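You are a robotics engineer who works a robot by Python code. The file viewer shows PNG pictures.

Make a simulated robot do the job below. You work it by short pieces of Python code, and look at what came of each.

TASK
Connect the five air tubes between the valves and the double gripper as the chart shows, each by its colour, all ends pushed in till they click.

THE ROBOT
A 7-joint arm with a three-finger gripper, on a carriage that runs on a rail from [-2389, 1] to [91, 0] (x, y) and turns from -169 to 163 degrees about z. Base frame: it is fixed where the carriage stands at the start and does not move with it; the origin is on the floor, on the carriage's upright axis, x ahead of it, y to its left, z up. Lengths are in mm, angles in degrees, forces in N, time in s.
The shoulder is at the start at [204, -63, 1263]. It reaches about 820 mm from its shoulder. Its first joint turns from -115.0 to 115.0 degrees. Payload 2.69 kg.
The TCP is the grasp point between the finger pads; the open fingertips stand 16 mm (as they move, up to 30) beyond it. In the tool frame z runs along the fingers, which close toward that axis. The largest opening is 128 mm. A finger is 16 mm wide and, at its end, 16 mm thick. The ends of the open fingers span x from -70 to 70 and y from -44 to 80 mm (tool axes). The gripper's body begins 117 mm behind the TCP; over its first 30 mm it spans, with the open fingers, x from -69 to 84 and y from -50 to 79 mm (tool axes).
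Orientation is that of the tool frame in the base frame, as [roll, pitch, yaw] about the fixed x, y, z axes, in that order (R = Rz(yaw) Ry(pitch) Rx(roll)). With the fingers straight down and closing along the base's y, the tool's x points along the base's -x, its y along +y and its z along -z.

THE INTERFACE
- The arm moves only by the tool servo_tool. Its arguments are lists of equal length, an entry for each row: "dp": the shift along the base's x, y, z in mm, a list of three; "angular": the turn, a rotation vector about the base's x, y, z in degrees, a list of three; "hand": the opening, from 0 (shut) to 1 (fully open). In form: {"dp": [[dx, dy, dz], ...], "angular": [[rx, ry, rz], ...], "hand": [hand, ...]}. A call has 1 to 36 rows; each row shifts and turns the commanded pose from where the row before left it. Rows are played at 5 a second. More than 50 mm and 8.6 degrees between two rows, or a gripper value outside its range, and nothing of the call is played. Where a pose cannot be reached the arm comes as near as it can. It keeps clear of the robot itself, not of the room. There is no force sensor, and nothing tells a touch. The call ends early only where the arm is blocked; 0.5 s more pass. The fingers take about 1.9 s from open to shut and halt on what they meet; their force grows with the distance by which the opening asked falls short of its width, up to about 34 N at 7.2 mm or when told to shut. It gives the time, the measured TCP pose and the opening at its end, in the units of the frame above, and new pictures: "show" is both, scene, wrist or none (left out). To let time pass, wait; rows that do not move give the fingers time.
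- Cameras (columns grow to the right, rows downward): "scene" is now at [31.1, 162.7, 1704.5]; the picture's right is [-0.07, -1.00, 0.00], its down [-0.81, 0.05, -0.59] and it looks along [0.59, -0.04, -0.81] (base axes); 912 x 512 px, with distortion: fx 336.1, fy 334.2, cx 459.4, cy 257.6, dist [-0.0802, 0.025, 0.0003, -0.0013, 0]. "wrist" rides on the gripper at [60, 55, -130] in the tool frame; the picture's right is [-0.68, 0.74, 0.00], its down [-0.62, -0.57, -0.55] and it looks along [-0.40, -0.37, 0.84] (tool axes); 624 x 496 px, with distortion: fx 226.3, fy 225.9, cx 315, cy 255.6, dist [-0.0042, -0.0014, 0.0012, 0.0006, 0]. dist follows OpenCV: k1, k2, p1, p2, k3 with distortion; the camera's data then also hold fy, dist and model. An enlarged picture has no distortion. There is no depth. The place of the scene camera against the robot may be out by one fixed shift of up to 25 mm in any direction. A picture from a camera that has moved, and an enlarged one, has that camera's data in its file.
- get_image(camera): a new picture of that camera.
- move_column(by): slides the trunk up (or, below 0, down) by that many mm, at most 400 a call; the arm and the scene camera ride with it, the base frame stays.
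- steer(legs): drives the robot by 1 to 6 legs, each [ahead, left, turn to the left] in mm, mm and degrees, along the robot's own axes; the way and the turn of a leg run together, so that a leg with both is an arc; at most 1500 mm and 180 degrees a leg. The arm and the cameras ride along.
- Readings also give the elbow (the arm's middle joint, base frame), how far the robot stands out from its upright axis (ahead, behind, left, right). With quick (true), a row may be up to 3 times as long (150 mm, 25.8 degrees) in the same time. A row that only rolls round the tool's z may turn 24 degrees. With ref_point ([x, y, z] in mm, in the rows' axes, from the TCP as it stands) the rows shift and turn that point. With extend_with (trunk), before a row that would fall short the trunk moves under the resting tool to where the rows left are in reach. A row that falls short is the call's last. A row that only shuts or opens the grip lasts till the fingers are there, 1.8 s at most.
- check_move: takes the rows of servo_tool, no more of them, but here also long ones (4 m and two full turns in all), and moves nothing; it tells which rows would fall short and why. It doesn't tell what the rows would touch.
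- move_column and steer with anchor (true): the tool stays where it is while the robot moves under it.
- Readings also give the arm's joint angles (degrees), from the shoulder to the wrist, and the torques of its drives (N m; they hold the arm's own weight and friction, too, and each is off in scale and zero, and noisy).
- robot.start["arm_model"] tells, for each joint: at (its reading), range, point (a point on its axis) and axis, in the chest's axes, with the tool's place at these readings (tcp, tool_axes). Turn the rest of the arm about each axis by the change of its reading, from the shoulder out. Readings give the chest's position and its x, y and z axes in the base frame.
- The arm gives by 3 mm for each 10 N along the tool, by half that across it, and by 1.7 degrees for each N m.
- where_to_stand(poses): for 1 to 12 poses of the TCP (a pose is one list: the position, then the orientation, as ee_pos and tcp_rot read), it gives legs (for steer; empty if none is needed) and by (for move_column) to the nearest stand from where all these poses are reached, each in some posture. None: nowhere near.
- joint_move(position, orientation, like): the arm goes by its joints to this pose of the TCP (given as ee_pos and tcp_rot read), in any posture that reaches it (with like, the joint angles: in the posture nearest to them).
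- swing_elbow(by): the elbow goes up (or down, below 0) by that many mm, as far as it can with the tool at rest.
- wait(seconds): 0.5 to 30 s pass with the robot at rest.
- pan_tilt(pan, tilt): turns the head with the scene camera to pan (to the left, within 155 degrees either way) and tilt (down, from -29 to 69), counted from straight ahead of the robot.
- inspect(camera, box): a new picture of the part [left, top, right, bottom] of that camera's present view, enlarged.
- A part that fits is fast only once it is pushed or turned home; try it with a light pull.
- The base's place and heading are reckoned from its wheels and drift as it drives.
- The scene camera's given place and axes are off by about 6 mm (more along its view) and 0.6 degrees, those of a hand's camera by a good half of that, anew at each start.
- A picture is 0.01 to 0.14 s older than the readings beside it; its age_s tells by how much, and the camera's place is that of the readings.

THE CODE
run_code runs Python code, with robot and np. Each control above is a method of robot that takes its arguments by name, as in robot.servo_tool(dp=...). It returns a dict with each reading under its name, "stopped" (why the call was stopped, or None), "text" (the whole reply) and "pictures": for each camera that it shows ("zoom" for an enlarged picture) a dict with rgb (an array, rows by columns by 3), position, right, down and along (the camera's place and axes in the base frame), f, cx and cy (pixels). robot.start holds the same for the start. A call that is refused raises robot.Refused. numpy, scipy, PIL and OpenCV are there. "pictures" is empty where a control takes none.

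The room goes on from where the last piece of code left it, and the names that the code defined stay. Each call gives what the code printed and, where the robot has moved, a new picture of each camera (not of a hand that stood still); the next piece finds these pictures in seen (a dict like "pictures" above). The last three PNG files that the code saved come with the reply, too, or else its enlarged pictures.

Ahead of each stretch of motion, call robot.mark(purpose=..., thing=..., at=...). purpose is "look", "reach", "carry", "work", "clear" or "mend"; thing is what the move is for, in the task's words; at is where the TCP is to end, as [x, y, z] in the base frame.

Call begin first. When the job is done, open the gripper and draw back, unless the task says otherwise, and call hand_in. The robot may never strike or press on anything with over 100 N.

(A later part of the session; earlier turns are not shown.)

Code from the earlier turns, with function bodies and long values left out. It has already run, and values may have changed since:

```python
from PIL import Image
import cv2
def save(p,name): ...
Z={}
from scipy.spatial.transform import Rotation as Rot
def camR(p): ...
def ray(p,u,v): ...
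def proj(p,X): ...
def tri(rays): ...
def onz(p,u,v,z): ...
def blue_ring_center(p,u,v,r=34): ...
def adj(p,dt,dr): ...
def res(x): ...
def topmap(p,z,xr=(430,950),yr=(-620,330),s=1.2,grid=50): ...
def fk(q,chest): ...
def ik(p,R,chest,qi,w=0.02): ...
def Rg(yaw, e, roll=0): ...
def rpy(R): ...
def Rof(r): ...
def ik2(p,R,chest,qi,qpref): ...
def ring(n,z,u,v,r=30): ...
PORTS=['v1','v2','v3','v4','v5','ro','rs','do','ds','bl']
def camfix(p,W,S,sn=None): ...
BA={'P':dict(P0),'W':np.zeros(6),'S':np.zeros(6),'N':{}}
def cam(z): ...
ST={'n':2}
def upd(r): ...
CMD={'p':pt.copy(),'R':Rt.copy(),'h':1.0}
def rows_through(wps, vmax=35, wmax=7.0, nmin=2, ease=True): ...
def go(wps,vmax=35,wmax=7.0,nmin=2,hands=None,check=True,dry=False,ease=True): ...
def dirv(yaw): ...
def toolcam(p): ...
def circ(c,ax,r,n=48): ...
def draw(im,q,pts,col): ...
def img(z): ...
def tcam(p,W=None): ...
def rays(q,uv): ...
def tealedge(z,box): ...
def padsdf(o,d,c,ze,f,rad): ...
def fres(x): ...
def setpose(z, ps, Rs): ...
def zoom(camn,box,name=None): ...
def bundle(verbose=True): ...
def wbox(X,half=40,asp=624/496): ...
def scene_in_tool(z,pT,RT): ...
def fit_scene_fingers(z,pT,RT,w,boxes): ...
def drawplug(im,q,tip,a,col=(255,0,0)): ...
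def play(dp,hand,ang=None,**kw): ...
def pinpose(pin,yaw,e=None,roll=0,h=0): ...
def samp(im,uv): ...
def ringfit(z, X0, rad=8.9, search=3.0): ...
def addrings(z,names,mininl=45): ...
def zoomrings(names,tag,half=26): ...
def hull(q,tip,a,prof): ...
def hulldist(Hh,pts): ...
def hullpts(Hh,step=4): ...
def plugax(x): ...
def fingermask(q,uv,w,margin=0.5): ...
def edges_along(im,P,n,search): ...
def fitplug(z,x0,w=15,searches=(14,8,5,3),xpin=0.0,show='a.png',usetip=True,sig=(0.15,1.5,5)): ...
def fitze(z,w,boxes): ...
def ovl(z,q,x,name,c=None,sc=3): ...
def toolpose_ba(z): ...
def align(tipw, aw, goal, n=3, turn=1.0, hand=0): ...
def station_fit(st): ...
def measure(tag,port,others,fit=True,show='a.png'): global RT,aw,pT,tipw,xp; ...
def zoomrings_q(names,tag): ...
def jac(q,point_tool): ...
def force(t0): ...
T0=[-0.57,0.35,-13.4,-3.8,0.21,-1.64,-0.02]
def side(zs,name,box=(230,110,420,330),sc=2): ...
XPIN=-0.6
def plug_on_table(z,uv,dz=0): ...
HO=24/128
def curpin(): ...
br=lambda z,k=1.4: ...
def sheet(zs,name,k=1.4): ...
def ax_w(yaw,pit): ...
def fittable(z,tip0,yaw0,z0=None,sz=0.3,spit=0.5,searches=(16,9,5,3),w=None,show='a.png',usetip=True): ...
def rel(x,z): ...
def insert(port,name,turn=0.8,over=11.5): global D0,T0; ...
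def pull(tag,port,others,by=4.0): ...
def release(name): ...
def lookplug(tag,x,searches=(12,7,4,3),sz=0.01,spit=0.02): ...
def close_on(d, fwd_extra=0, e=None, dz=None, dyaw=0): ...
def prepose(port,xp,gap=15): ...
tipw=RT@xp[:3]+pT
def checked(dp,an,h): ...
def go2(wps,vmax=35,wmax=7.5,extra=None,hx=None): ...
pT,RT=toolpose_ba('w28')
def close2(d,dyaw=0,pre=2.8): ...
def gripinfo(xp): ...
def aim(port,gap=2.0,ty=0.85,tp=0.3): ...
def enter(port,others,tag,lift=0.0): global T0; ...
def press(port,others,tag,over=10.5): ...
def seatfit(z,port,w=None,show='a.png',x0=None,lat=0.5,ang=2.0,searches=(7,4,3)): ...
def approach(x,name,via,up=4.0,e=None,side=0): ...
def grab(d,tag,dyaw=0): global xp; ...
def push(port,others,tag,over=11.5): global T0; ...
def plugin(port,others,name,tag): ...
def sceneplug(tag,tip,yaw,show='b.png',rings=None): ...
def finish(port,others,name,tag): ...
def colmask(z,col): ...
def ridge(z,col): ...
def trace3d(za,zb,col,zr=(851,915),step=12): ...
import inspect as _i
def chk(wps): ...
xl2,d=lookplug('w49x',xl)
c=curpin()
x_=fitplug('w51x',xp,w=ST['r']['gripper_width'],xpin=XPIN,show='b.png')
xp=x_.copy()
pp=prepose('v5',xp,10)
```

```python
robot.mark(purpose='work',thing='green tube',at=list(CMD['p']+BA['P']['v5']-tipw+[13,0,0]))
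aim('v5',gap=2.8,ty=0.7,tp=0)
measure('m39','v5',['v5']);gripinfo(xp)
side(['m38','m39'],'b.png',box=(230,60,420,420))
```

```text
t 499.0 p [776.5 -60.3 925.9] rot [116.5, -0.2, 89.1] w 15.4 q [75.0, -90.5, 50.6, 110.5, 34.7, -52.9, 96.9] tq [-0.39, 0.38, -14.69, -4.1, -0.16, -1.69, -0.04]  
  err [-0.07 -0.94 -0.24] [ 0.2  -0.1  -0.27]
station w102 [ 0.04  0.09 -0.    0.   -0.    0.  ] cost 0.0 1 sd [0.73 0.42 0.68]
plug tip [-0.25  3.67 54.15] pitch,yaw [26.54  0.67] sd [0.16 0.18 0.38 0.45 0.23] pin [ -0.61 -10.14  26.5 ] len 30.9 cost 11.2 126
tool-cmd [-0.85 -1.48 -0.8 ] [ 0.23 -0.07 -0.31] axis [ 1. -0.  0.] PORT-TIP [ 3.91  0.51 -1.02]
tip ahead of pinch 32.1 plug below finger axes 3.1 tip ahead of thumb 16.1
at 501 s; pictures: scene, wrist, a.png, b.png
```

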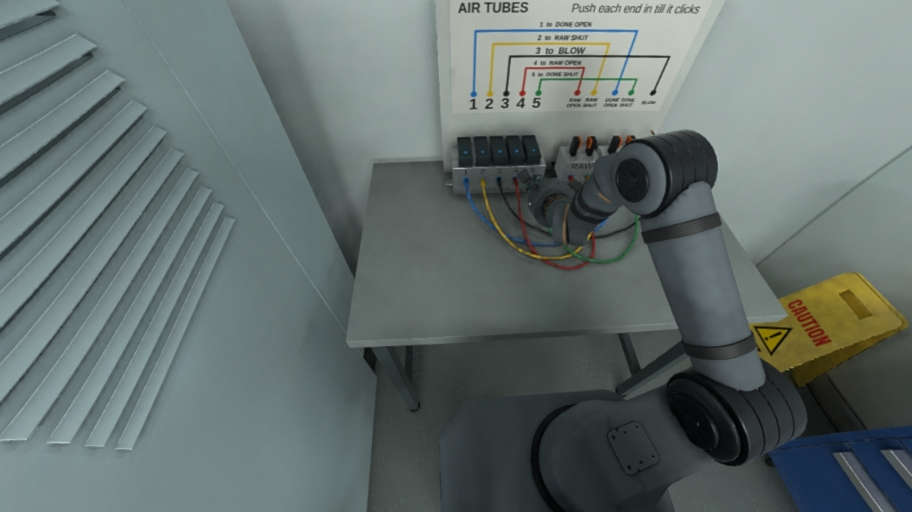

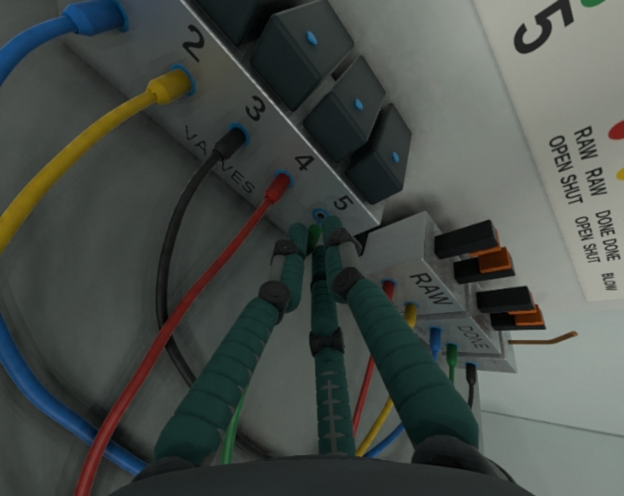

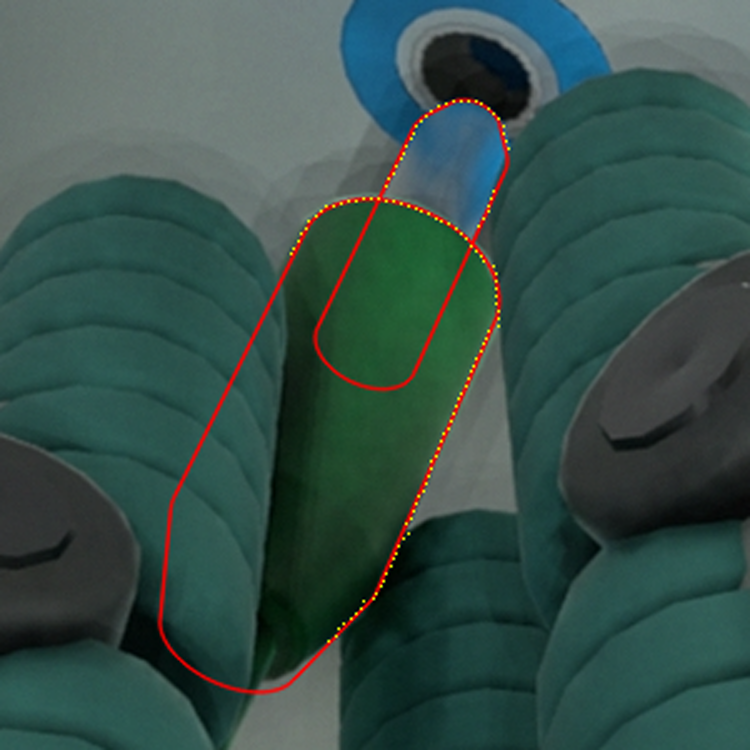

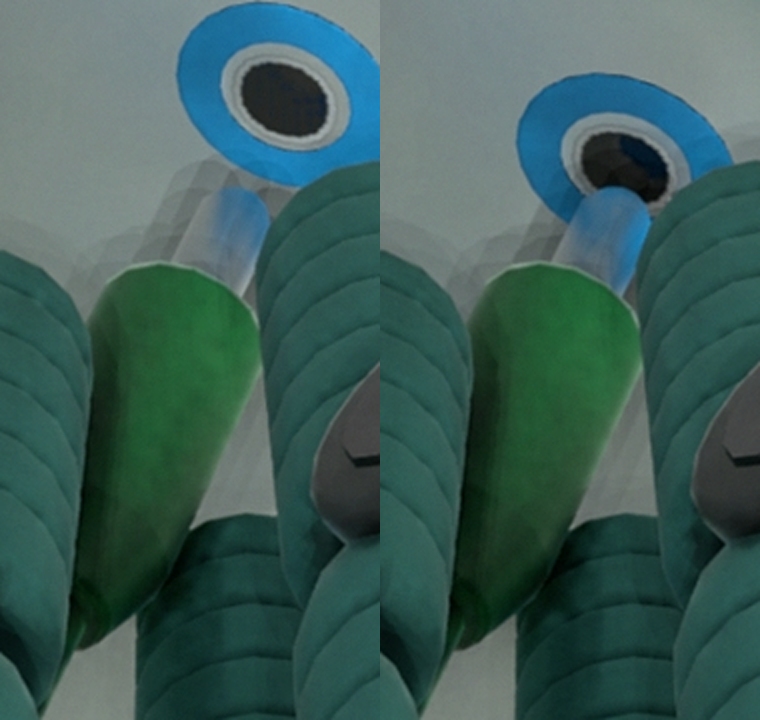

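```python
F=enter('v5',[],'m40',lift=0.4)
P=BA['P']['v5'];dep=(tipw-P)[0]
x=seatfit('m40','v5',w=15,searches=(7,4,3),show='b.png',x0=np.r_[P+[dep,0,0],0,0])
pr=RT@np.array([-0.6,-10.0,26.5])+pT-P;print('pinch rel hole',pr,'depth',dep)
tags=['m39','m40']
if dep>4.5 and abs(F[0])<10:
    lz=np.clip(-pr[2],-1,1.5)+0.8; ly=np.clip(-pr[1],-1,1)
    play([[4,ly,lz*0.6],[4.5,0,lz*0.4],[4.5,0,0],[3.5,0,0],[2,0,0]],[0]*5);force(T0)
    measure('m41','v5',[],fit=None);tags.append('m41')
    x=seatfit('m41','v5',w=15,searches=(7,4,3),show='b.png',x0=np.r_[P+[(tipw-P)[0],0,0],0,0])
    print('pinch rel hole',RT@np.array([-0.6,-10.0,26.5])+pT-P)
side(tags,'a.png',box=(230,110,420,420))
```

```text
t 504.4 p [786.6 -59.4 925.8] rot [116.8, -0.3, 89.0] w 15.4 q [73.5, -88.5, 51.2, 108.5, 34.2, -51.2, 95.8] tq [0.24, 0.15, -15.04, -5.49, -0.14, -2.2, 0.05]  
  err [-2.38 -0.55  0.28] [ 0.3   0.2  -0.37]
force by the hand [ 2.77 -0.26  0.19] resid [ 0.63 -0.64  0.29 -0.4   0.02 -0.12  0.09] chest [85.0, -0.9, 1105.5] [82.5, 2.6, 0.3]
station w103 [0. 0. 0. 0. 0. 0.] cost 0.0 0 sd [1. 1. 1.]
tool-cmd [-3.33 -0.93 -0.22] [ 0.33  0.17 -0.3 ] axis [ 1. -0. -0.] PORT-TIP [-5.94 -0.59 -0.77]
m40 v5 tip-port [ 7.21  0.16 -0.11] yaw,pit [-0.04 -0.15] cost 4.5 121
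pinch rel hole [-24.91   0.74   1.02] depth 5.940413939529435
t 507.7 p [795.4 -59.2 925.6] rot [117.8, -0.3, 89.2] w 15.4 q [71.6, -85.9, 51.4, 106.6, 33.1, -47.7, 94.2] tq [-0.97, 3.77, -17.3, -12.69, -0.38, -4.17, -0.01]  
  err [-12.08   0.39   0.28] [ 0.31  1.2  -0.17]
force by the hand [30.5  -1.57 -5.21] resid [ 0.27 -0.23  0.04 -0.23 -0.12  0.28  0.04] chest [80.5, -0.0, 1105.5] [82.4, 2.6, 0.3]
station w104 [0. 0. 0. 0. 0. 0.] cost 0.0 0 sd [1. 1. 1.]
tool-cmd [-13.15  -0.61  -0.22] [ 0.33  1.2  -0.2 ] axis [ 1.   -0.   -0.02] PORT-TIP [-14.23  -0.27   0.33]
m41 v5 tip-port [15.06  0.45 -0.2 ] yaw,pit [ 0.67 -0.34] cost 9.0 121
pinch rel hole [-16.61   0.36   0.47]
at 509 s; pictures: scene, wrist, b.png, a.png
```

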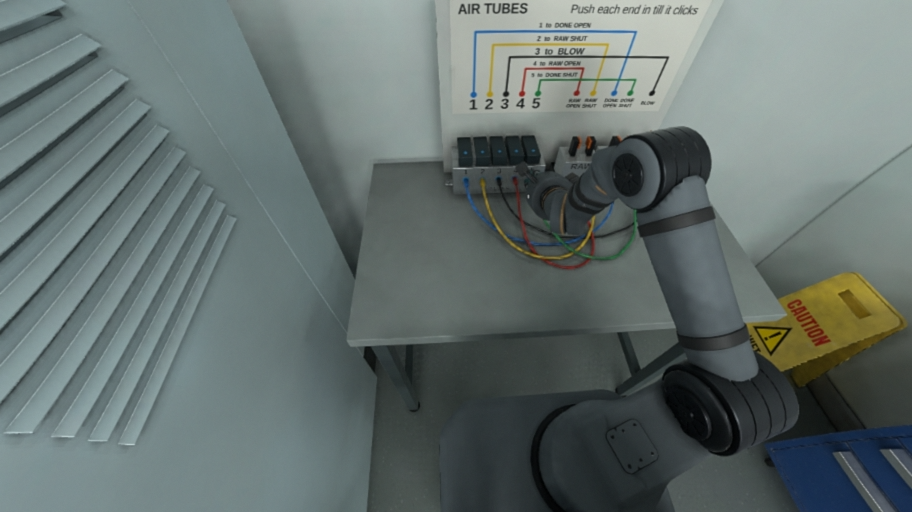

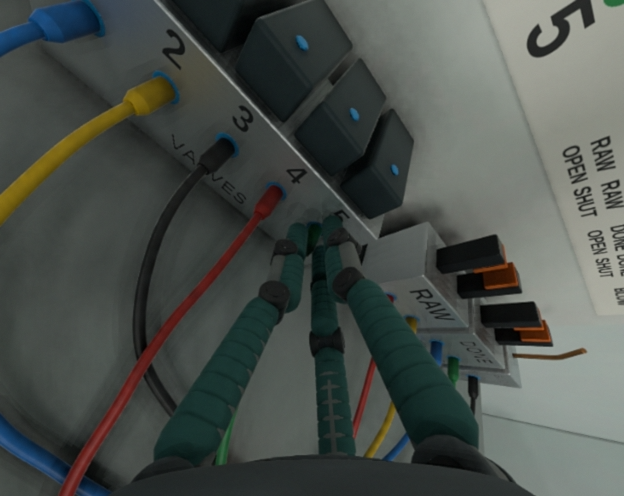

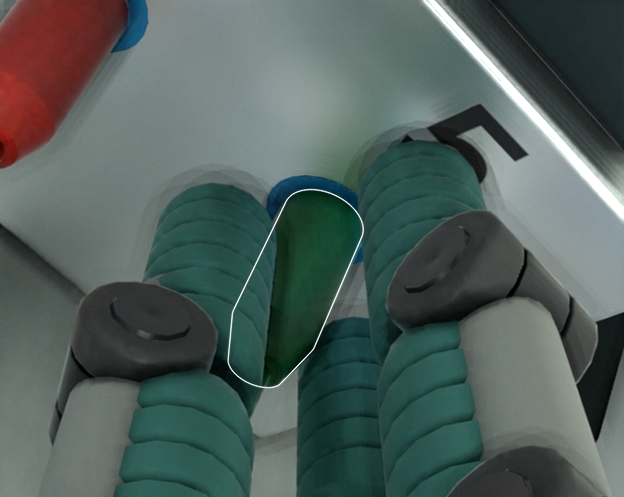

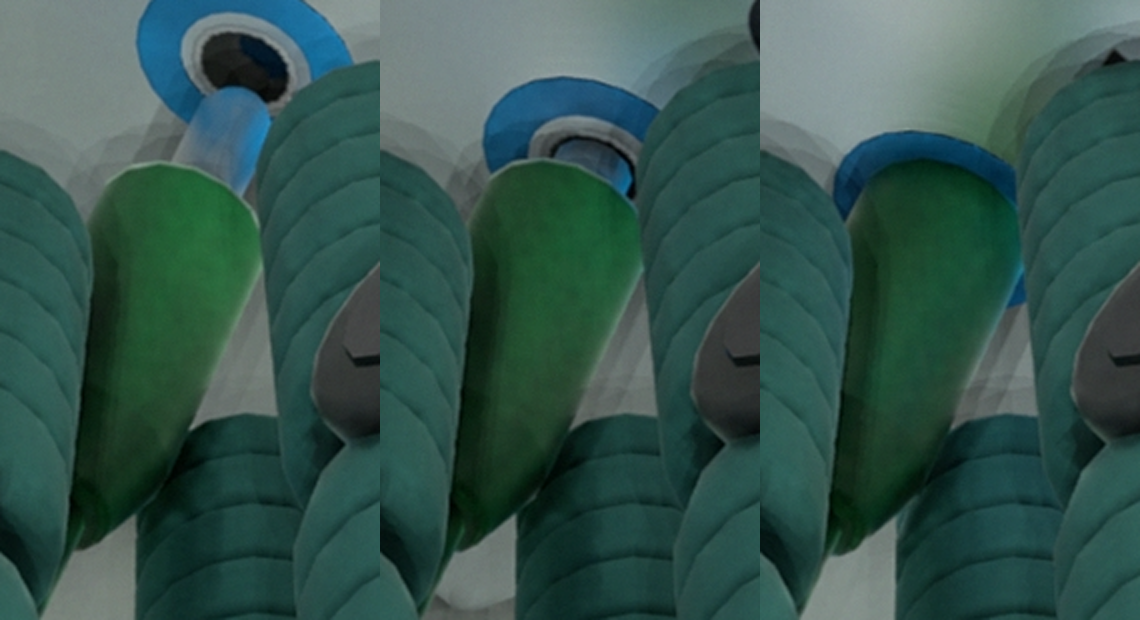

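```python
pull('m42','v5',[],by=5.2)
x=seatfit('m42','v5',w=15,searches=(5,3,3),show=None)
side(['m41','m42'],'a.png',box=(230,110,420,420))
```

```text
t 512.0 p [794.9 -59.1 925.1] rot [116.6, -0.2, 88.9] w 15.4 q [72.9, -87.9, 51.6, 107.7, 34.5, -51.2, 95.5] tq [-0.24, -1.32, -14.46, -3.29, -0.3, -1.27, 0.03]  
  err [ 5.77  0.49 -0.22] [ 0.2  -0.   -0.47]
force by the hand [-5.6   1.07  1.56] resid [ 0.52 -0.53  0.19 -0.39  0.03  0.12  0.07] chest [88.1, -1.6, 1106.1] [82.9, 2.6, 0.3]
station w105 [0. 0. 0. 0. 0. 0.] cost 0.0 0 sd [1. 1. 1.]
tool-cmd [ 4.61 -0.38 -0.78] [ 0.15 -0.14 -0.4 ] axis [ 1.   -0.01  0.  ] PORT-TIP [-14.14  -0.25  -0.28]
m42 v5 tip-port [13.39 -0.05 -0.07] yaw,pit [-0.77 -0.1 ] cost 14.9 122
at 513 s; pictures: scene, wrist, a.png
```

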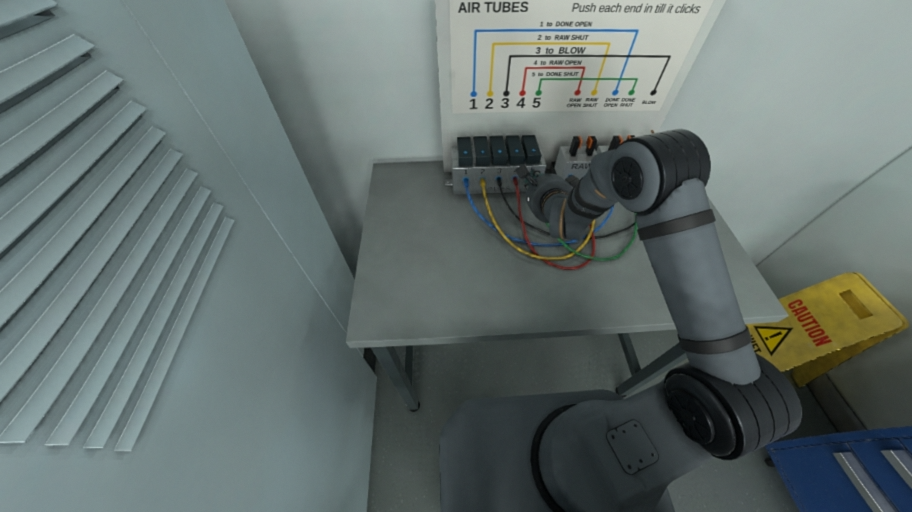

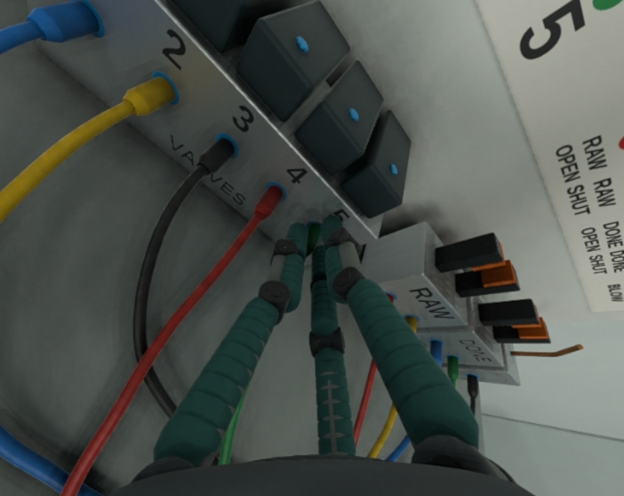

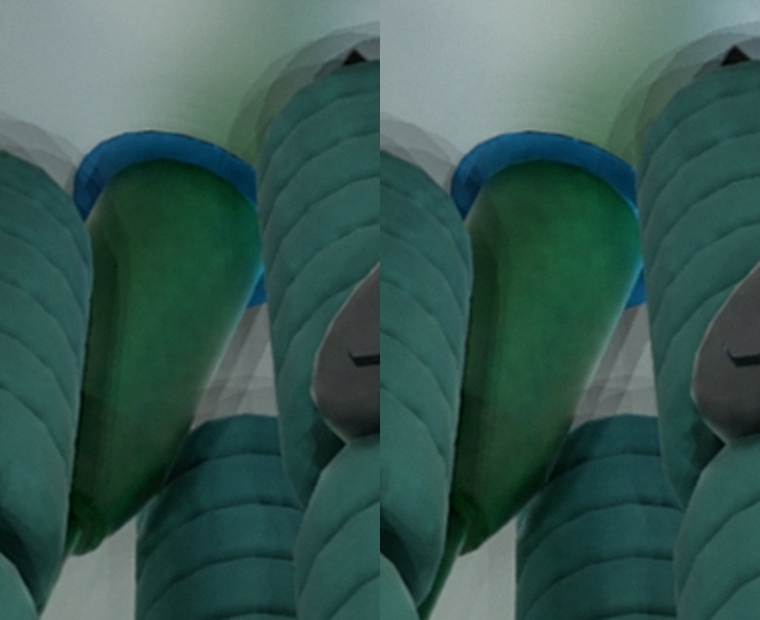

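```python
def portsheet(tag,names,half=(24,19),out='a.png',camn='wrist',k=1.7):
    W_,H_=(624,496) if camn=='wrist' else (912,512)
    zoom(camn,[0,0,W_,H_],'full');q=cam('full');ims=[]
    for n in names:
        uv=proj(q,BA['P'][n]-[8,0,0]);dist=np.linalg.norm(BA['P'][n]-q['position'])
        u=np.clip(uv[0],52,W_-52);v=np.clip(uv[1],42,H_-42)
        z=zoom(camn,[u-52,v-41,u+52,v+41],tag+n);c=cam(tag+n);p=proj(c,BA['P'][n]-[10,0,0])
        s=np.linalg.norm(proj(c,BA['P'][n]+[0,0,10])-proj(c,BA['P'][n]))/10;s=max(s,c['f']/dist)
        im=np.clip(np.asarray(z['rgb'])*k,0,255).astype(np.uint8);sc=7.0/s
        M=np.array([[sc,0,170-sc*p[0]],[0,sc,170-sc*p[1]]]);o=cv2.warpAffine(im,M,(340,340),flags=cv2.INTER_CUBIC)
        cv2.putText(o,n,(5,22),0,0.8,(255,255,255),2);ims.append(o)
    while len(ims)%5: ims.append(np.zeros_like(ims[0]))
    Image.fromarray(np.vstack([np.hstack(ims[i:i+5]) for i in range(0,len(ims),5)])).save(out)
portsheet('f1',['v1','v2','v3','v4','v5','ro','rs','do','ds','bl'])
```

```text
at 521 s; pictures: a.png
```

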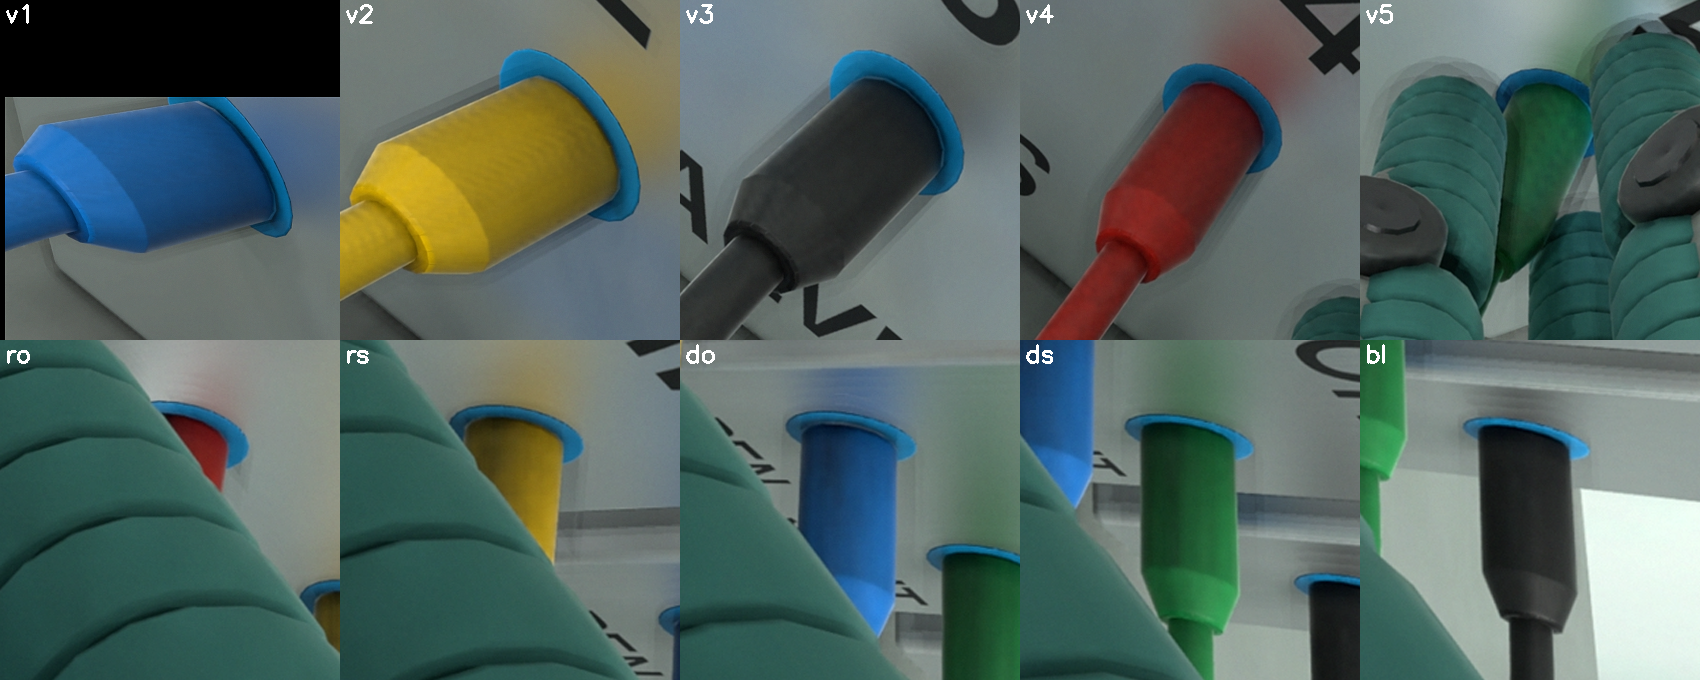

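```python
ks=[k for k in Z if Z[k]['st'][0]=='w' and not any(k.endswith(n) for n in PORTS)]
for k in ks:
    try:
        p_,R_=toolpose_ba(k);print(k,Z[k]['st'],np.round(p_,1),end=' | ')
    except Exception as e: print(k,'-',end=' | ')
ims=[]
for n in ['v1','v2','v3','v4','rs','do','ds','bl']:
    z=Z['f1'+n];c=cam('f1'+n);p=proj(c,BA['P'][n]-[1,0,0]);s=np.linalg.norm(proj(c,BA['P'][n]+[0,0,5])-proj(c,BA['P'][n]))/5
    im=np.clip(np.asarray(z['rgb'])*1.9,0,255).astype(np.uint8);sc=19.0/s
    M=np.array([[sc,0,210-sc*p[0]],[0,sc,210-sc*p[1]]]);o=cv2.warpAffine(im,M,(420,420),flags=cv2.INTER_CUBIC)
    cv2.putText(o,n,(5,22),0,0.8,(255,255,255),2);ims.append(o)
Image.fromarray(np.vstack([np.hstack(ims[:4]),np.hstack(ims[4:])])).save('a.png')
```

```text
Traceback (most recent call last):
  File "code122", line 1, in <module>
    ks=[k for k in Z if Z[k]['st'][0]=='w' and not any(k.endswith(n) for n in PORTS)]
                        ~~~~^^^^^^
KeyError: 'st'
at 521 s; pictures: none, as the robot has not moved
```

```python
ks=[k for k in Z if Z[k].get('st','x')[0]=='w' and not any(k.endswith(n) for n in PORTS)]
for k in ks:
    try:
        p_,R_=toolpose_ba(k);print(k,Z[k]['st'],np.round(p_,1),end=' | ')
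    except Exception as e: print(k,'-',end=' | ')
ims=[]
for n in ['v1','v2','v3','v4','rs','do','ds','bl']:
    z=Z['f1'+n];c=cam('f1'+n);p=proj(c,BA['P'][n]-[1,0,0]);s=np.linalg.norm(proj(c,BA['P'][n]+[0,0,5])-proj(c,BA['P'][n]))/5
    im=np.clip(np.asarray(z['rgb'])*1.9,0,255).astype(np.uint8);sc=19.0/s
    M=np.array([[sc,0,210-sc*p[0]],[0,sc,210-sc*p[1]]]);o=cv2.warpAffine(im,M,(420,420),flags=cv2.INTER_CUBIC)
    cv2.putText(o,n,(5,22),0,0.8,(255,255,255),2);ims.append(o)
Image.fromarray(np.vstack([np.hstack(ims[:4]),np.hstack(ims[4:])])).save('a.png')
```

```text
w1 w0 [ 322.1 -280.9 1172. ] | w2 w0 [ 322.1 -280.9 1172. ] | f1 w0 [ 320.3 -281.9 1170.8] | f2 w0 [ 320.3 -281.9 1170.8] | w3 w2 [ 407.5 -279.7  991.9] | w4 w2 [ 407.5 -279.7  991.9] | w5 w2 [ 407.5 -279.7  991.9] | w6 w3 [ 666.9 -440.8  990.1] | w7 w3 [ 666.9 -440.8  990.1] | w8 w4 [ 666.4 -492.5  917. ] | w9 w5 [ 664.7 -505.   884.2] | w10 w6 [ 666.9 -505.1  877. ] | w11 w7 [ 668.  -449.9  970.8] | w12 w8 [ 755.2 -282.8  922.4] | w13 w8 [ 755.2 -282.9  922.3] | full w105 [793.7 -60.  924.5] | w14 w9 [ 778.4 -282.3  923.6] | m1 w10 [ 790.3 -282.   924.4] | m2 w11 [ 794.7 -282.5  925.3] | m3 w12 [ 794.2 -282.1  925.1] | m4 w13 [ 793.7 -281.8  924.3] | w15 w15 [789.1 117.5 890.5] | w16 w15 [789.1 117.5 890.5] | w17 w15 [789.1 117.5 890.5] | w18 w15 [789.1 117.5 890.5] | w19 w16 [793.2 134.5 879.1] | m5 w18 [763.7 117.7 923.9] | m6 w19 [791.6 119.3 925.2] | m7 w20 [791.4 119.  925. ] | w20 w22 [736.9 183.3 881.2] | w21 w23 [734.5 184.7 880.1] | m8 w24 [763.5  28.8 927. ] | m9 w25 [798.7  27.6 924.9] | w22 w25 [798.7  27.6 924.9] | w23 w27 [ 767.9 -290.1  923.8] | w24 w28 [ 757.5 -280.6  948.8] | w25 w28 [ 757.5 -280.6  948.8] | wf w28 [ 757.5 -280.6  948.8] | w26 w29 [ 784.9 -324.6  882.9] | w27 w30 [ 784.6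 -323.9  877.4] | w28 w34 [684.4 -86.  895.1] | w29 w36 [698.2 -46.9 878.3] | w30 w36 [698.2 -46.9 878.3] | w31 w37 [691.3 -27.1 885.6] | w32 w38 [694.6 -18.7 878.4] | w33 w39 [692.9 -18.  876.6] | m10 w40 [766.3  26.4 924.4] | m10b w40 [766.2  26.4 924.4] | m11 w41 [779.6  31.8 924. ] | m12 w42 [787.7  31.  924.6] | m13 w43 [794.5  30.9 926.6] | m14 w44 [795.2  30.8 927.4] | m15 w45 [794.7  30.7 926.8] | w34 w48 [ 736.2 -434.2 1028.2] | w35 w49 [ 749.6 -485.5  879.8] | w36 w50 [ 752.6 -484.5  875.6] | m16 w51 [ 770.  -395.5  924.5] | m17a w52 [ 778.2 -396.4  926.6] | m17b w53 [ 794.1 -395.7  924.5] | m18 w54 [ 793.9 -395.3  923.6] | w37 w56 [669.2 145.4 879.7] | w38 w57 [672.7 143.2 875.7] | m19 w59 [769.1 -17.7 922.4] | m20a w60 [777.9 -14.7 924.3] | m20b w61 [793.1 -15.4 925.1] | m20c w62 [792.5 -15.5 925.1] | w39 w62 [792.5 -15.5 925.1] | w40 w64 [633.6  34.3 879.5] | w41 w64 [633.3  34.2 879.4] | w42 w65 [635.   33.9 876.5] | m21 w66 [768.8  70.2 924.3] | m22a w67 [778.6  75.4 923.8] | m22b w68 [793.6  75.8 925.5] | m22c w69 [793.   75.6 924.9] | w43 w71 [ 663.4 -503.2  879. ] | w44 w72 [ 665.4 -505.4  875.1] | m23 w73 [ 770.7 -172.6  924.8] | m24a w74 [ 778.4 -171.4  923.7] | m24b w75 [ 793.7 -171.5  924.4] | m24c w76 [ 793.3 -171.3  924.1] | w45 w78 [ 532.6 -374.4  886.4] | w46 w79 [ 531.8 -371.4  875.4] | m25 w80 [ 769.8 -221.2  925.3] | m26a w81 [ 779.4 -219.4  922.7] | m26b w82 [ 790.8 -219.1  922.3] | m26c w83 [ 786.4 -218.8  923.9] | m27 w84 [ 776.9 -219.4  922.8] | m28 w84 [ 776.9 -219.4  922.8] | m29 w85 [ 787.7 -219.2  923.5] | m30 w86 [ 794.8 -219.3  926. ] | m31 w87 [ 794.8 -219.3  926. ] | m32 w88 [ 794.2 -219.1  924.9] | w47x w90 [ 584.2 -338.3  879.3] | w48x w91 [ 585.7 -337.2  875.3] | m33 w92 [ 768.4 -329.3  922.5] | m34 w93 [ 777.9 -331.   921.9] |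 m35 w94 [ 786.  -329.3  922.8] | m36 w95 [ 793.4 -329.8  924.5] | m37 w96 [ 792.8 -329.5  924.4] | w49x w98 [587.1 159.1 879. ] | w50x w99 [588.4 159.2 875.1] | w51x w100 [536.7 -28.2 976.8] | m38 w101 [770.2 -62.6 922.6] | m39 w102 [775.7 -60.8 925.3] | m40 w103 [785.7 -59.8 925.3] | m41 w104 [794.3 -60.2 925.1] | m42 w105 [793.7 -60.  924.5] |
at 521 s; pictures: a.png
```

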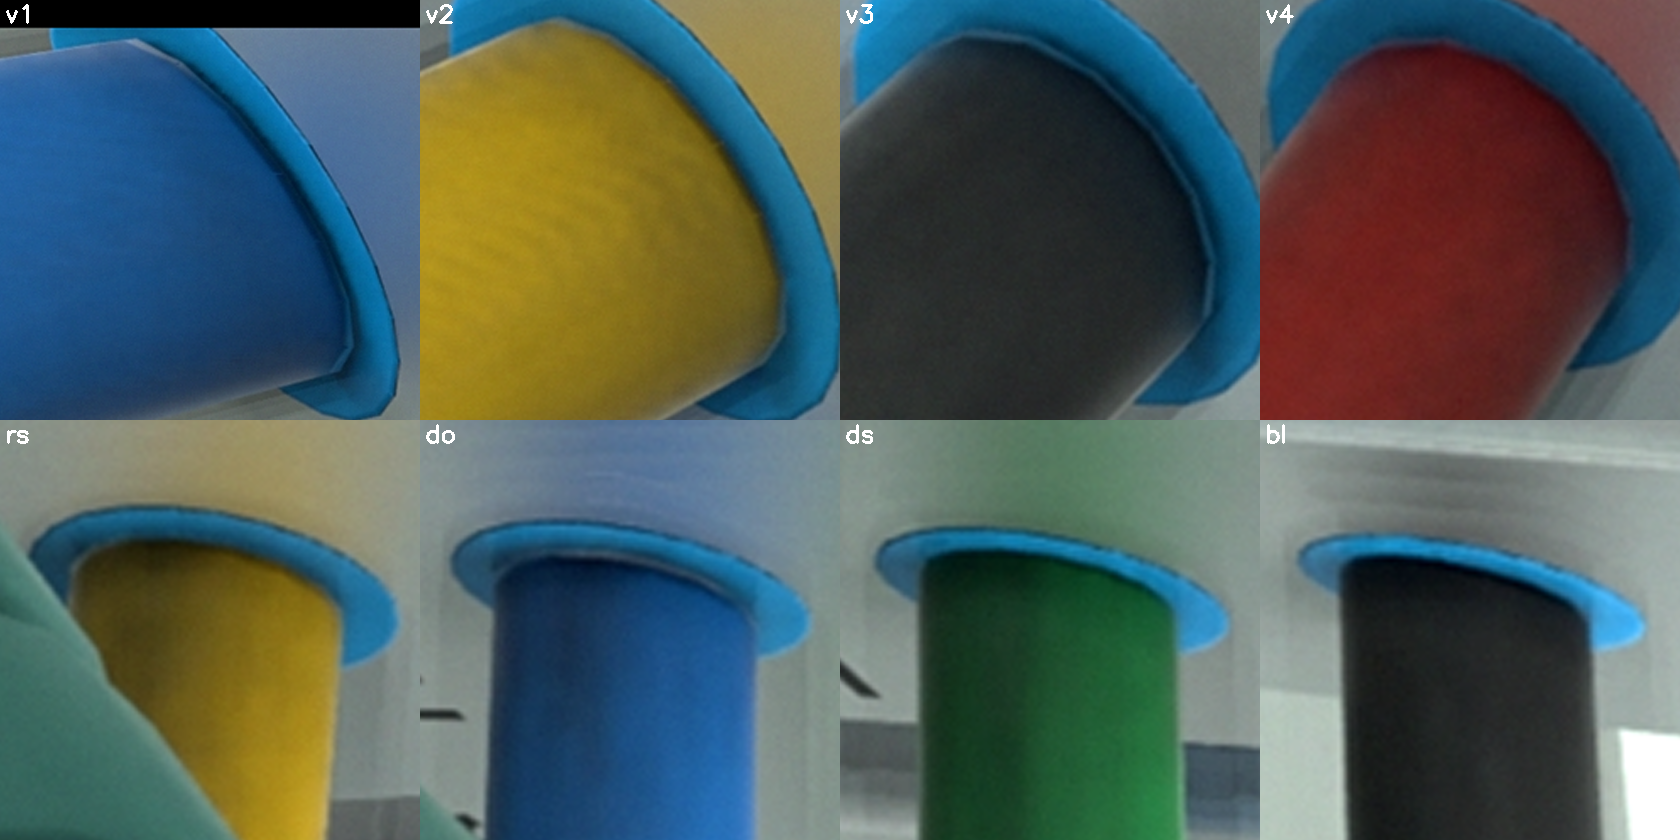

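```python
def crop(t,box=(240,130,400,300),sc=2.5,k=1.9):
    o=cv2.resize(np.clip(img(t)[box[1]:box[3],box[0]:box[2]]*k,0,255).astype(np.uint8),None,fx=sc,fy=sc,interpolation=cv2.INTER_CUBIC);cv2.putText(o,t,(5,22),0,0.8,(255,255,255),2);return o
r1=np.hstack([crop(t) for t in ['m1','m2','m3','m4']]);r2=np.hstack([crop(t) for t in ['m6','m7','m14','m15']]);r3=np.hstack([crop(t) for t in ['m31','m32','m36','m37']])
Image.fromarray(np.vstack([r1,r2,r3])).save('a.png')
print([k for k in Z if any(k.endswith(n) for n in ['do','v1','v3'])])
```

```text
['r8do', 'm5v1', 'm5v3', 'm6v3', 'm7v3', 'm8v3', 'w28v3', 'w29v3', 'w31v3', 'w32v3', 'm10v3', 'f1v1', 'f1v3', 'f1do']
at 521 s; pictures: a.png
```

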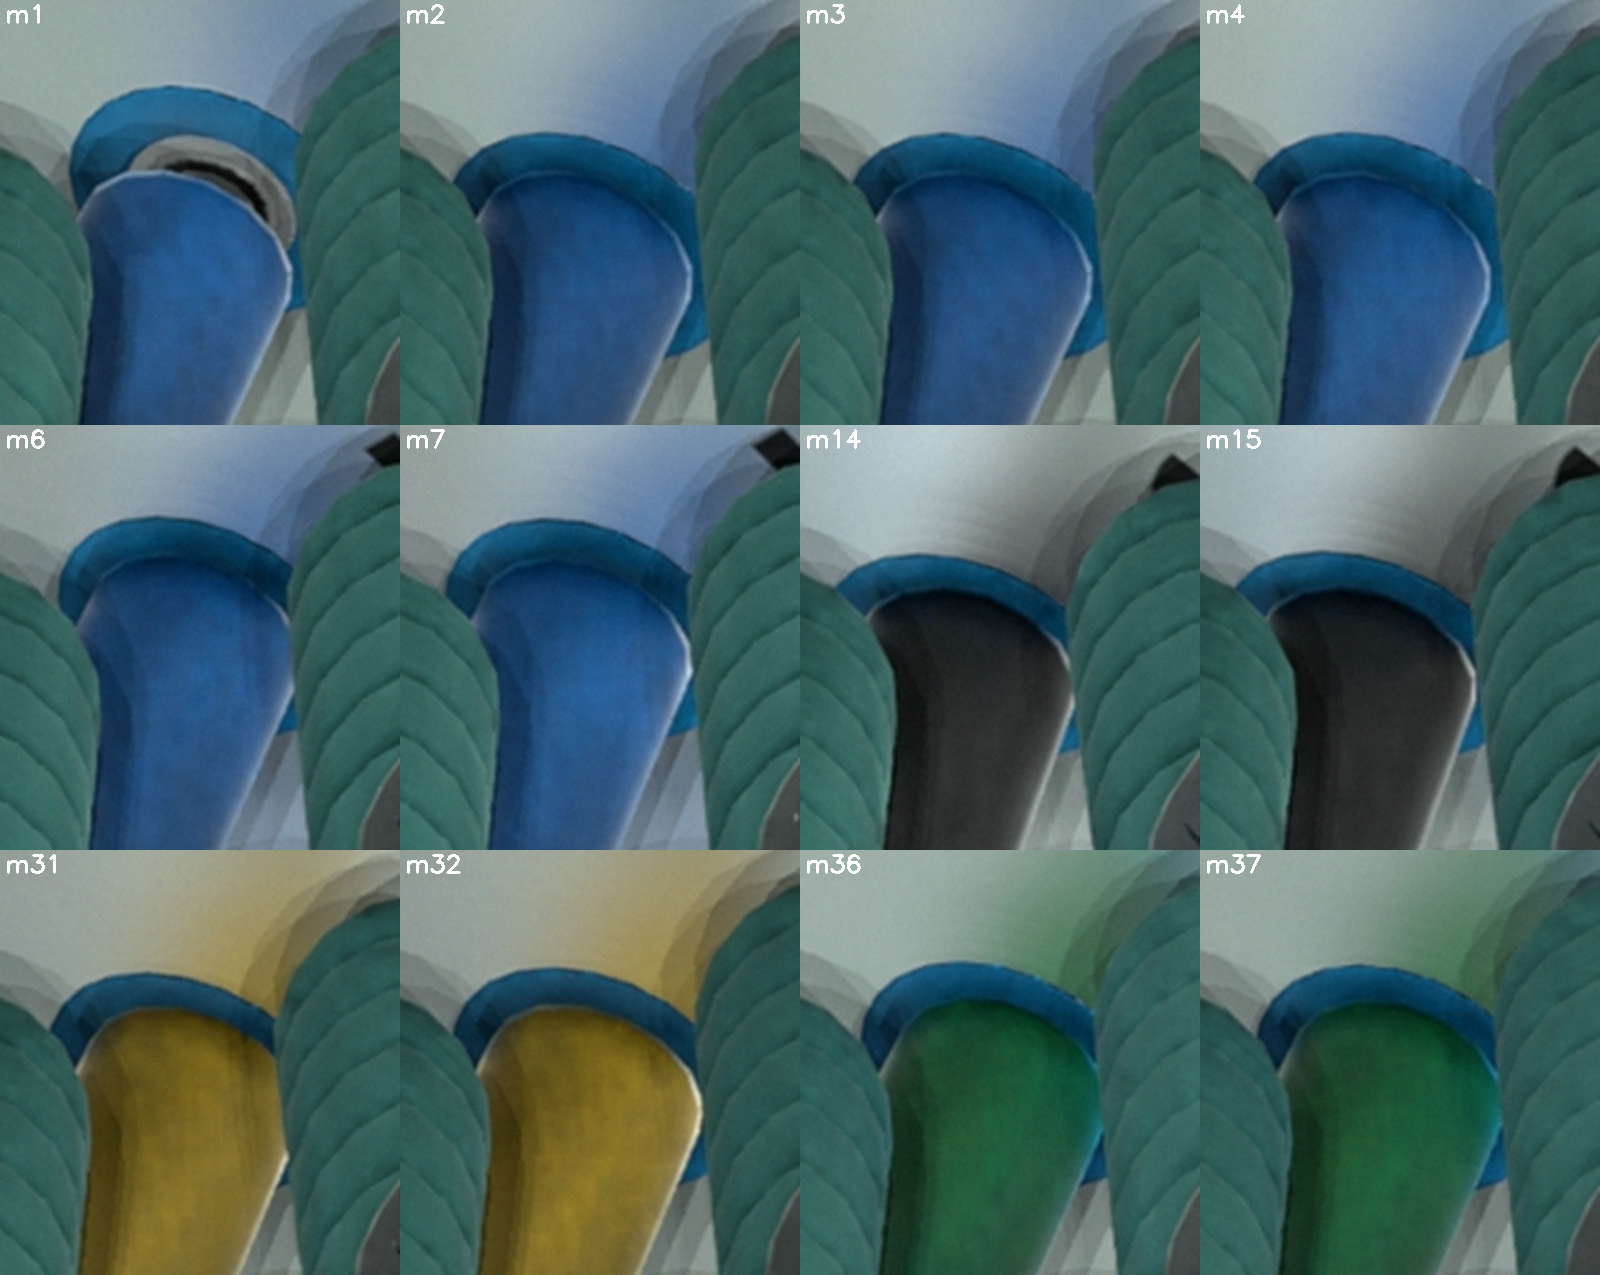

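```python
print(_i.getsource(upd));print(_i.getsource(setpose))
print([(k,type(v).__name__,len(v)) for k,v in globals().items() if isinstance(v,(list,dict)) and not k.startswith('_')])
for grp in [['w14','m1','m2','m3','m4'],['m5','m6','m7'],['m11','m12','m13','m14','m15'],['m17a','m17b','m18'],['m20a','m20b','m20c'],['m26a','m26b','m26c'],['m28','m29','m30','m31','m32'],['m34','m35','m36','m37'],['m39','m40','m41','m42']]:
    R0=toolpose_ba(grp[0])[1]
    print([(t,np.round(np.degrees(Rot.from_matrix(toolpose_ba(t)[1]@R0.T).as_rotvec())[1],2)) for t in grp])
print(Z['m2'].keys())
```

```text
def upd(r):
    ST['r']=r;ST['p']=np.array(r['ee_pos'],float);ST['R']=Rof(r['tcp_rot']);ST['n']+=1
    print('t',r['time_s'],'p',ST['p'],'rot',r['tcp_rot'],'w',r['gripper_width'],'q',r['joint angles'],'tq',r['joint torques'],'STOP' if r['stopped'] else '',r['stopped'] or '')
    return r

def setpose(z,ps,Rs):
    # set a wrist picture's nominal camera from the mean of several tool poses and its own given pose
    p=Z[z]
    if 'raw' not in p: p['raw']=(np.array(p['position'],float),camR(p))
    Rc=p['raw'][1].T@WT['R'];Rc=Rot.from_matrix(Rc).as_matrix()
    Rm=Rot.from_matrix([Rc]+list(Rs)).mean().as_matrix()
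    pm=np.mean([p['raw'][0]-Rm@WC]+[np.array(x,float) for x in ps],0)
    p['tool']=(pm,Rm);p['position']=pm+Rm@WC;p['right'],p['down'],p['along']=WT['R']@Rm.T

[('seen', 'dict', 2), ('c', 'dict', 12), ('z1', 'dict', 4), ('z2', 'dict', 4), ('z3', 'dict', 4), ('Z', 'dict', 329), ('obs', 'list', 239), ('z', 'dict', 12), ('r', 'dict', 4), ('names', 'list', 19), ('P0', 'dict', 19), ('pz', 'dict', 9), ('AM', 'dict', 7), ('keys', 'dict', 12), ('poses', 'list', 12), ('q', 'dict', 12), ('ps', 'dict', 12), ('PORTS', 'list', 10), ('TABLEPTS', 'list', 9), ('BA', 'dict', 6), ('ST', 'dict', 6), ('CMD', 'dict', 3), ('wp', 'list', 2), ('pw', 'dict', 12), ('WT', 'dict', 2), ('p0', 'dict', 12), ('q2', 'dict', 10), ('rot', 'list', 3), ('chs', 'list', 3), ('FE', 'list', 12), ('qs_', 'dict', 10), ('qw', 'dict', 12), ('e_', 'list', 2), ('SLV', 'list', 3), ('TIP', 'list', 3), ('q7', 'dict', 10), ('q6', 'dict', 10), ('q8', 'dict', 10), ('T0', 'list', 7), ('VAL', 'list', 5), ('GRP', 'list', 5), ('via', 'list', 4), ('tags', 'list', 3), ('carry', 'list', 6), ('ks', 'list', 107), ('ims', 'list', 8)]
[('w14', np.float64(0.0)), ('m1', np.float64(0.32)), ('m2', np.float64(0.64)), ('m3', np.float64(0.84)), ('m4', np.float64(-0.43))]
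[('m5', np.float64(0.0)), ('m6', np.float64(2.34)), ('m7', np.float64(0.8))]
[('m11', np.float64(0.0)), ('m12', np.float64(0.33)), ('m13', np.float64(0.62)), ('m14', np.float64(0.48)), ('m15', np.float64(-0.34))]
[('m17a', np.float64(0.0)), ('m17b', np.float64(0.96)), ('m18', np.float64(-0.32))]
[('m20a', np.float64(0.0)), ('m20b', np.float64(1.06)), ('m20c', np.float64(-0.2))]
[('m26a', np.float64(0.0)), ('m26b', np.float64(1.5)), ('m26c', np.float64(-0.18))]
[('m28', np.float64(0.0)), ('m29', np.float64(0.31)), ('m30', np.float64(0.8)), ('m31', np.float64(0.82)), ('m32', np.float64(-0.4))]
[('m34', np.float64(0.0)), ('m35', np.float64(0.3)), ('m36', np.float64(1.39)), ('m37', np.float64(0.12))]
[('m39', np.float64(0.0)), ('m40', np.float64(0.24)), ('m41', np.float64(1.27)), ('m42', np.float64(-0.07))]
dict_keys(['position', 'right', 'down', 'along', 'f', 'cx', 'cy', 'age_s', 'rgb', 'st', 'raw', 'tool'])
at 521 s; pictures: none, as the robot has not moved
```

```python
c=curpin();e0=26.6
end=pinpose([660,-75,1015],6,e0,h=1.0)
robot.mark(purpose='clear',thing='green tube',at=list(end[0]))
play([[0,0,0]],[HO])
go2([pinpose(c+[-24,0,34],0,e0,h=HO),pinpose([735,-66,980],2,e0,h=0.35),end],vmax=28)
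portsheet('f2',['v1','v2','v3','v4','v5','ro','rs','do','ds','bl'],out='a.png')
zoom('scene',[420,0,720,290],'s60');Image.fromarray(np.asarray(Z['s60']['rgb'])).save('b.png')
print(ST['r']['text'])
```

```text
t 522.0 p [789.3 -59.5 925.5] rot [116.4, -0.2, 89.4] w 24.3 q [73.6, -88.4, 51.6, 108.1, 33.5, -51.6, 96.2] tq [-0.45, 0.49, -15.04, -4.65, -0.28, -1.56, -0.03]  
  err [0.17 0.09 0.18] [ 0.2  -0.2   0.03]
t 524.1 p [ 644.3  -76.1 1035.6] rot [116.8, 0.0, 95.9] w 128.0 q [89.0, -101.5, 19.2, 137.2, 21.6, -46.3, 97.9] tq [-0.47, -0.05, -9.82, -4.63, -0.05, -1.73, 0.07]  
  err [2.12 0.77 0.55] [-0.02  0.2  -0.1 ]
time_s: 524.1
ee_pos: [644.3, -76.1, 1035.6]
tcp_rot: [116.8, 0.0, 95.9]
gripper_width: 128.0
joint angles: [89.0, -101.5, 19.2, 137.2, 21.6, -46.3, 97.9]
joint torques: [-0.47, -0.05, -9.82, -4.63, -0.05, -1.73, 0.07]
elbow: [270.9, -131.1, 1361.0]
joints allow a turn about the tool's z of: [70.0, -270.0]
trunk travel left (down, up): [-720.0, 270.0]
robot x, y, heading: [82.5, 2.6, 0.3]
stands out: [609.0, 2685.0, 222.0, 224.0]
chest position: [86.2, 1.0, 1101.6]
chest axes: [[1.0, 0.0019, 0.0], [-0.0019, 1.0, -0.0001], [0.0, 0.0001, 1.0]]
head pan, tilt: [-3.8, 54.0]
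at 524 s; pictures: scene, wrist, a.png, b.png
```

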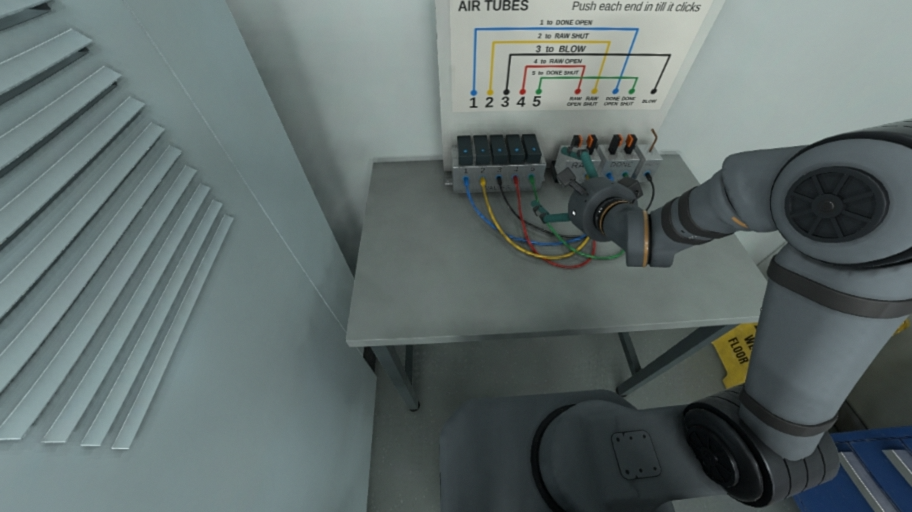

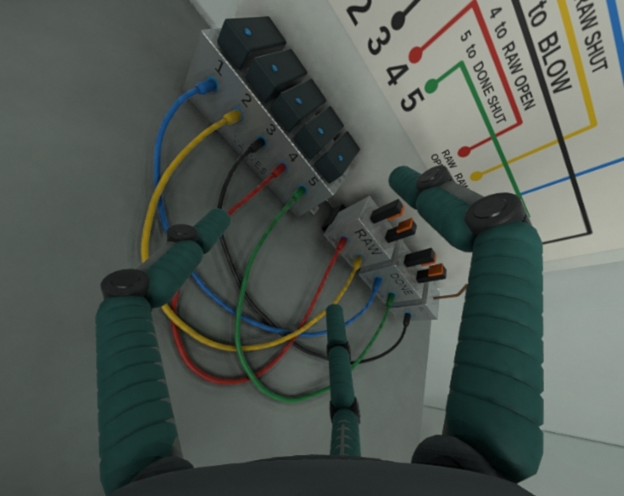

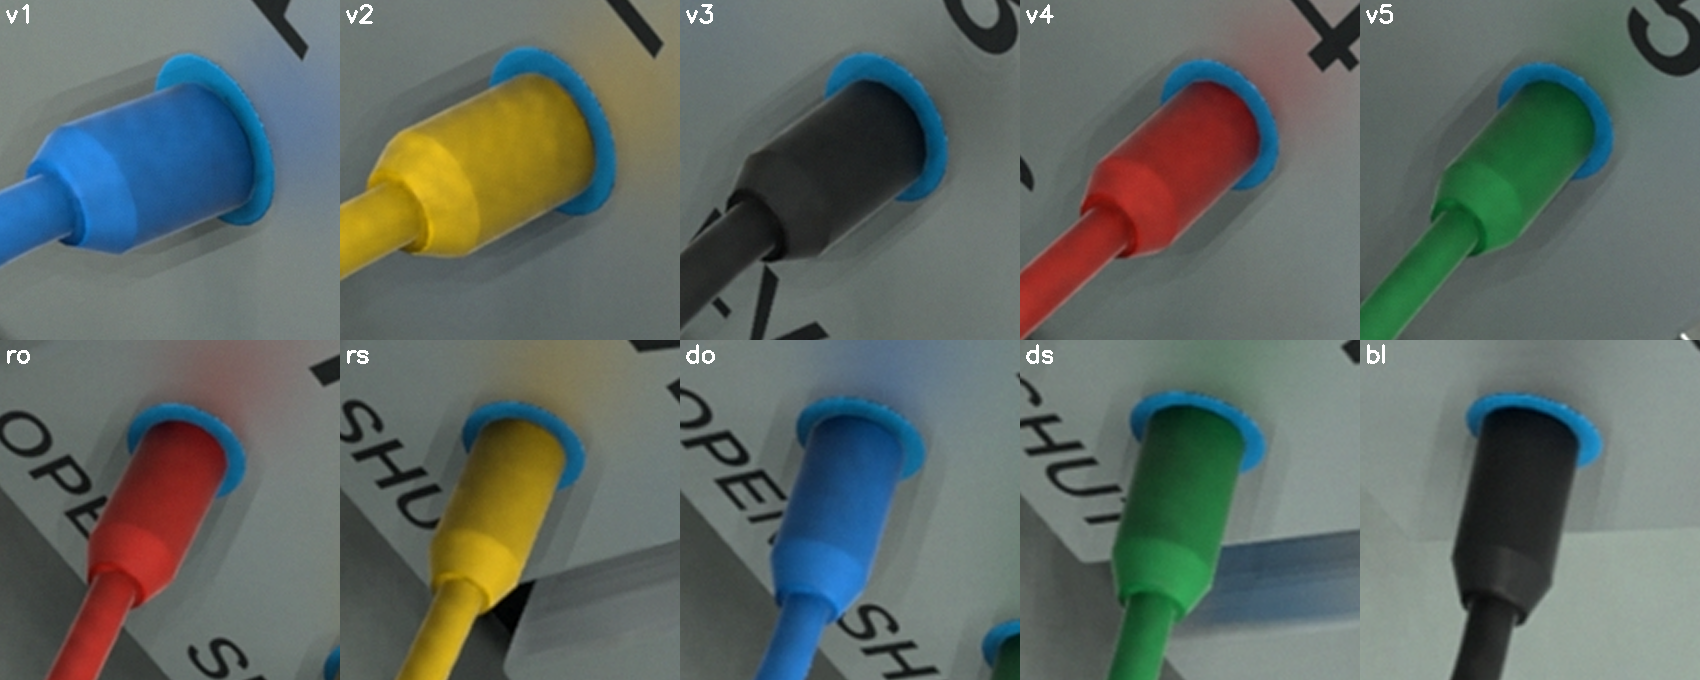

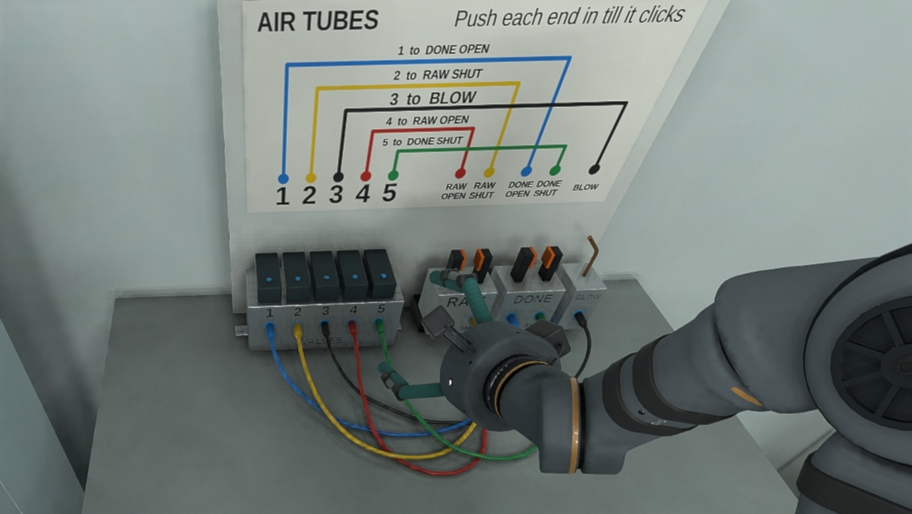

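Request:
hand_in()

```text
Handed in.
```

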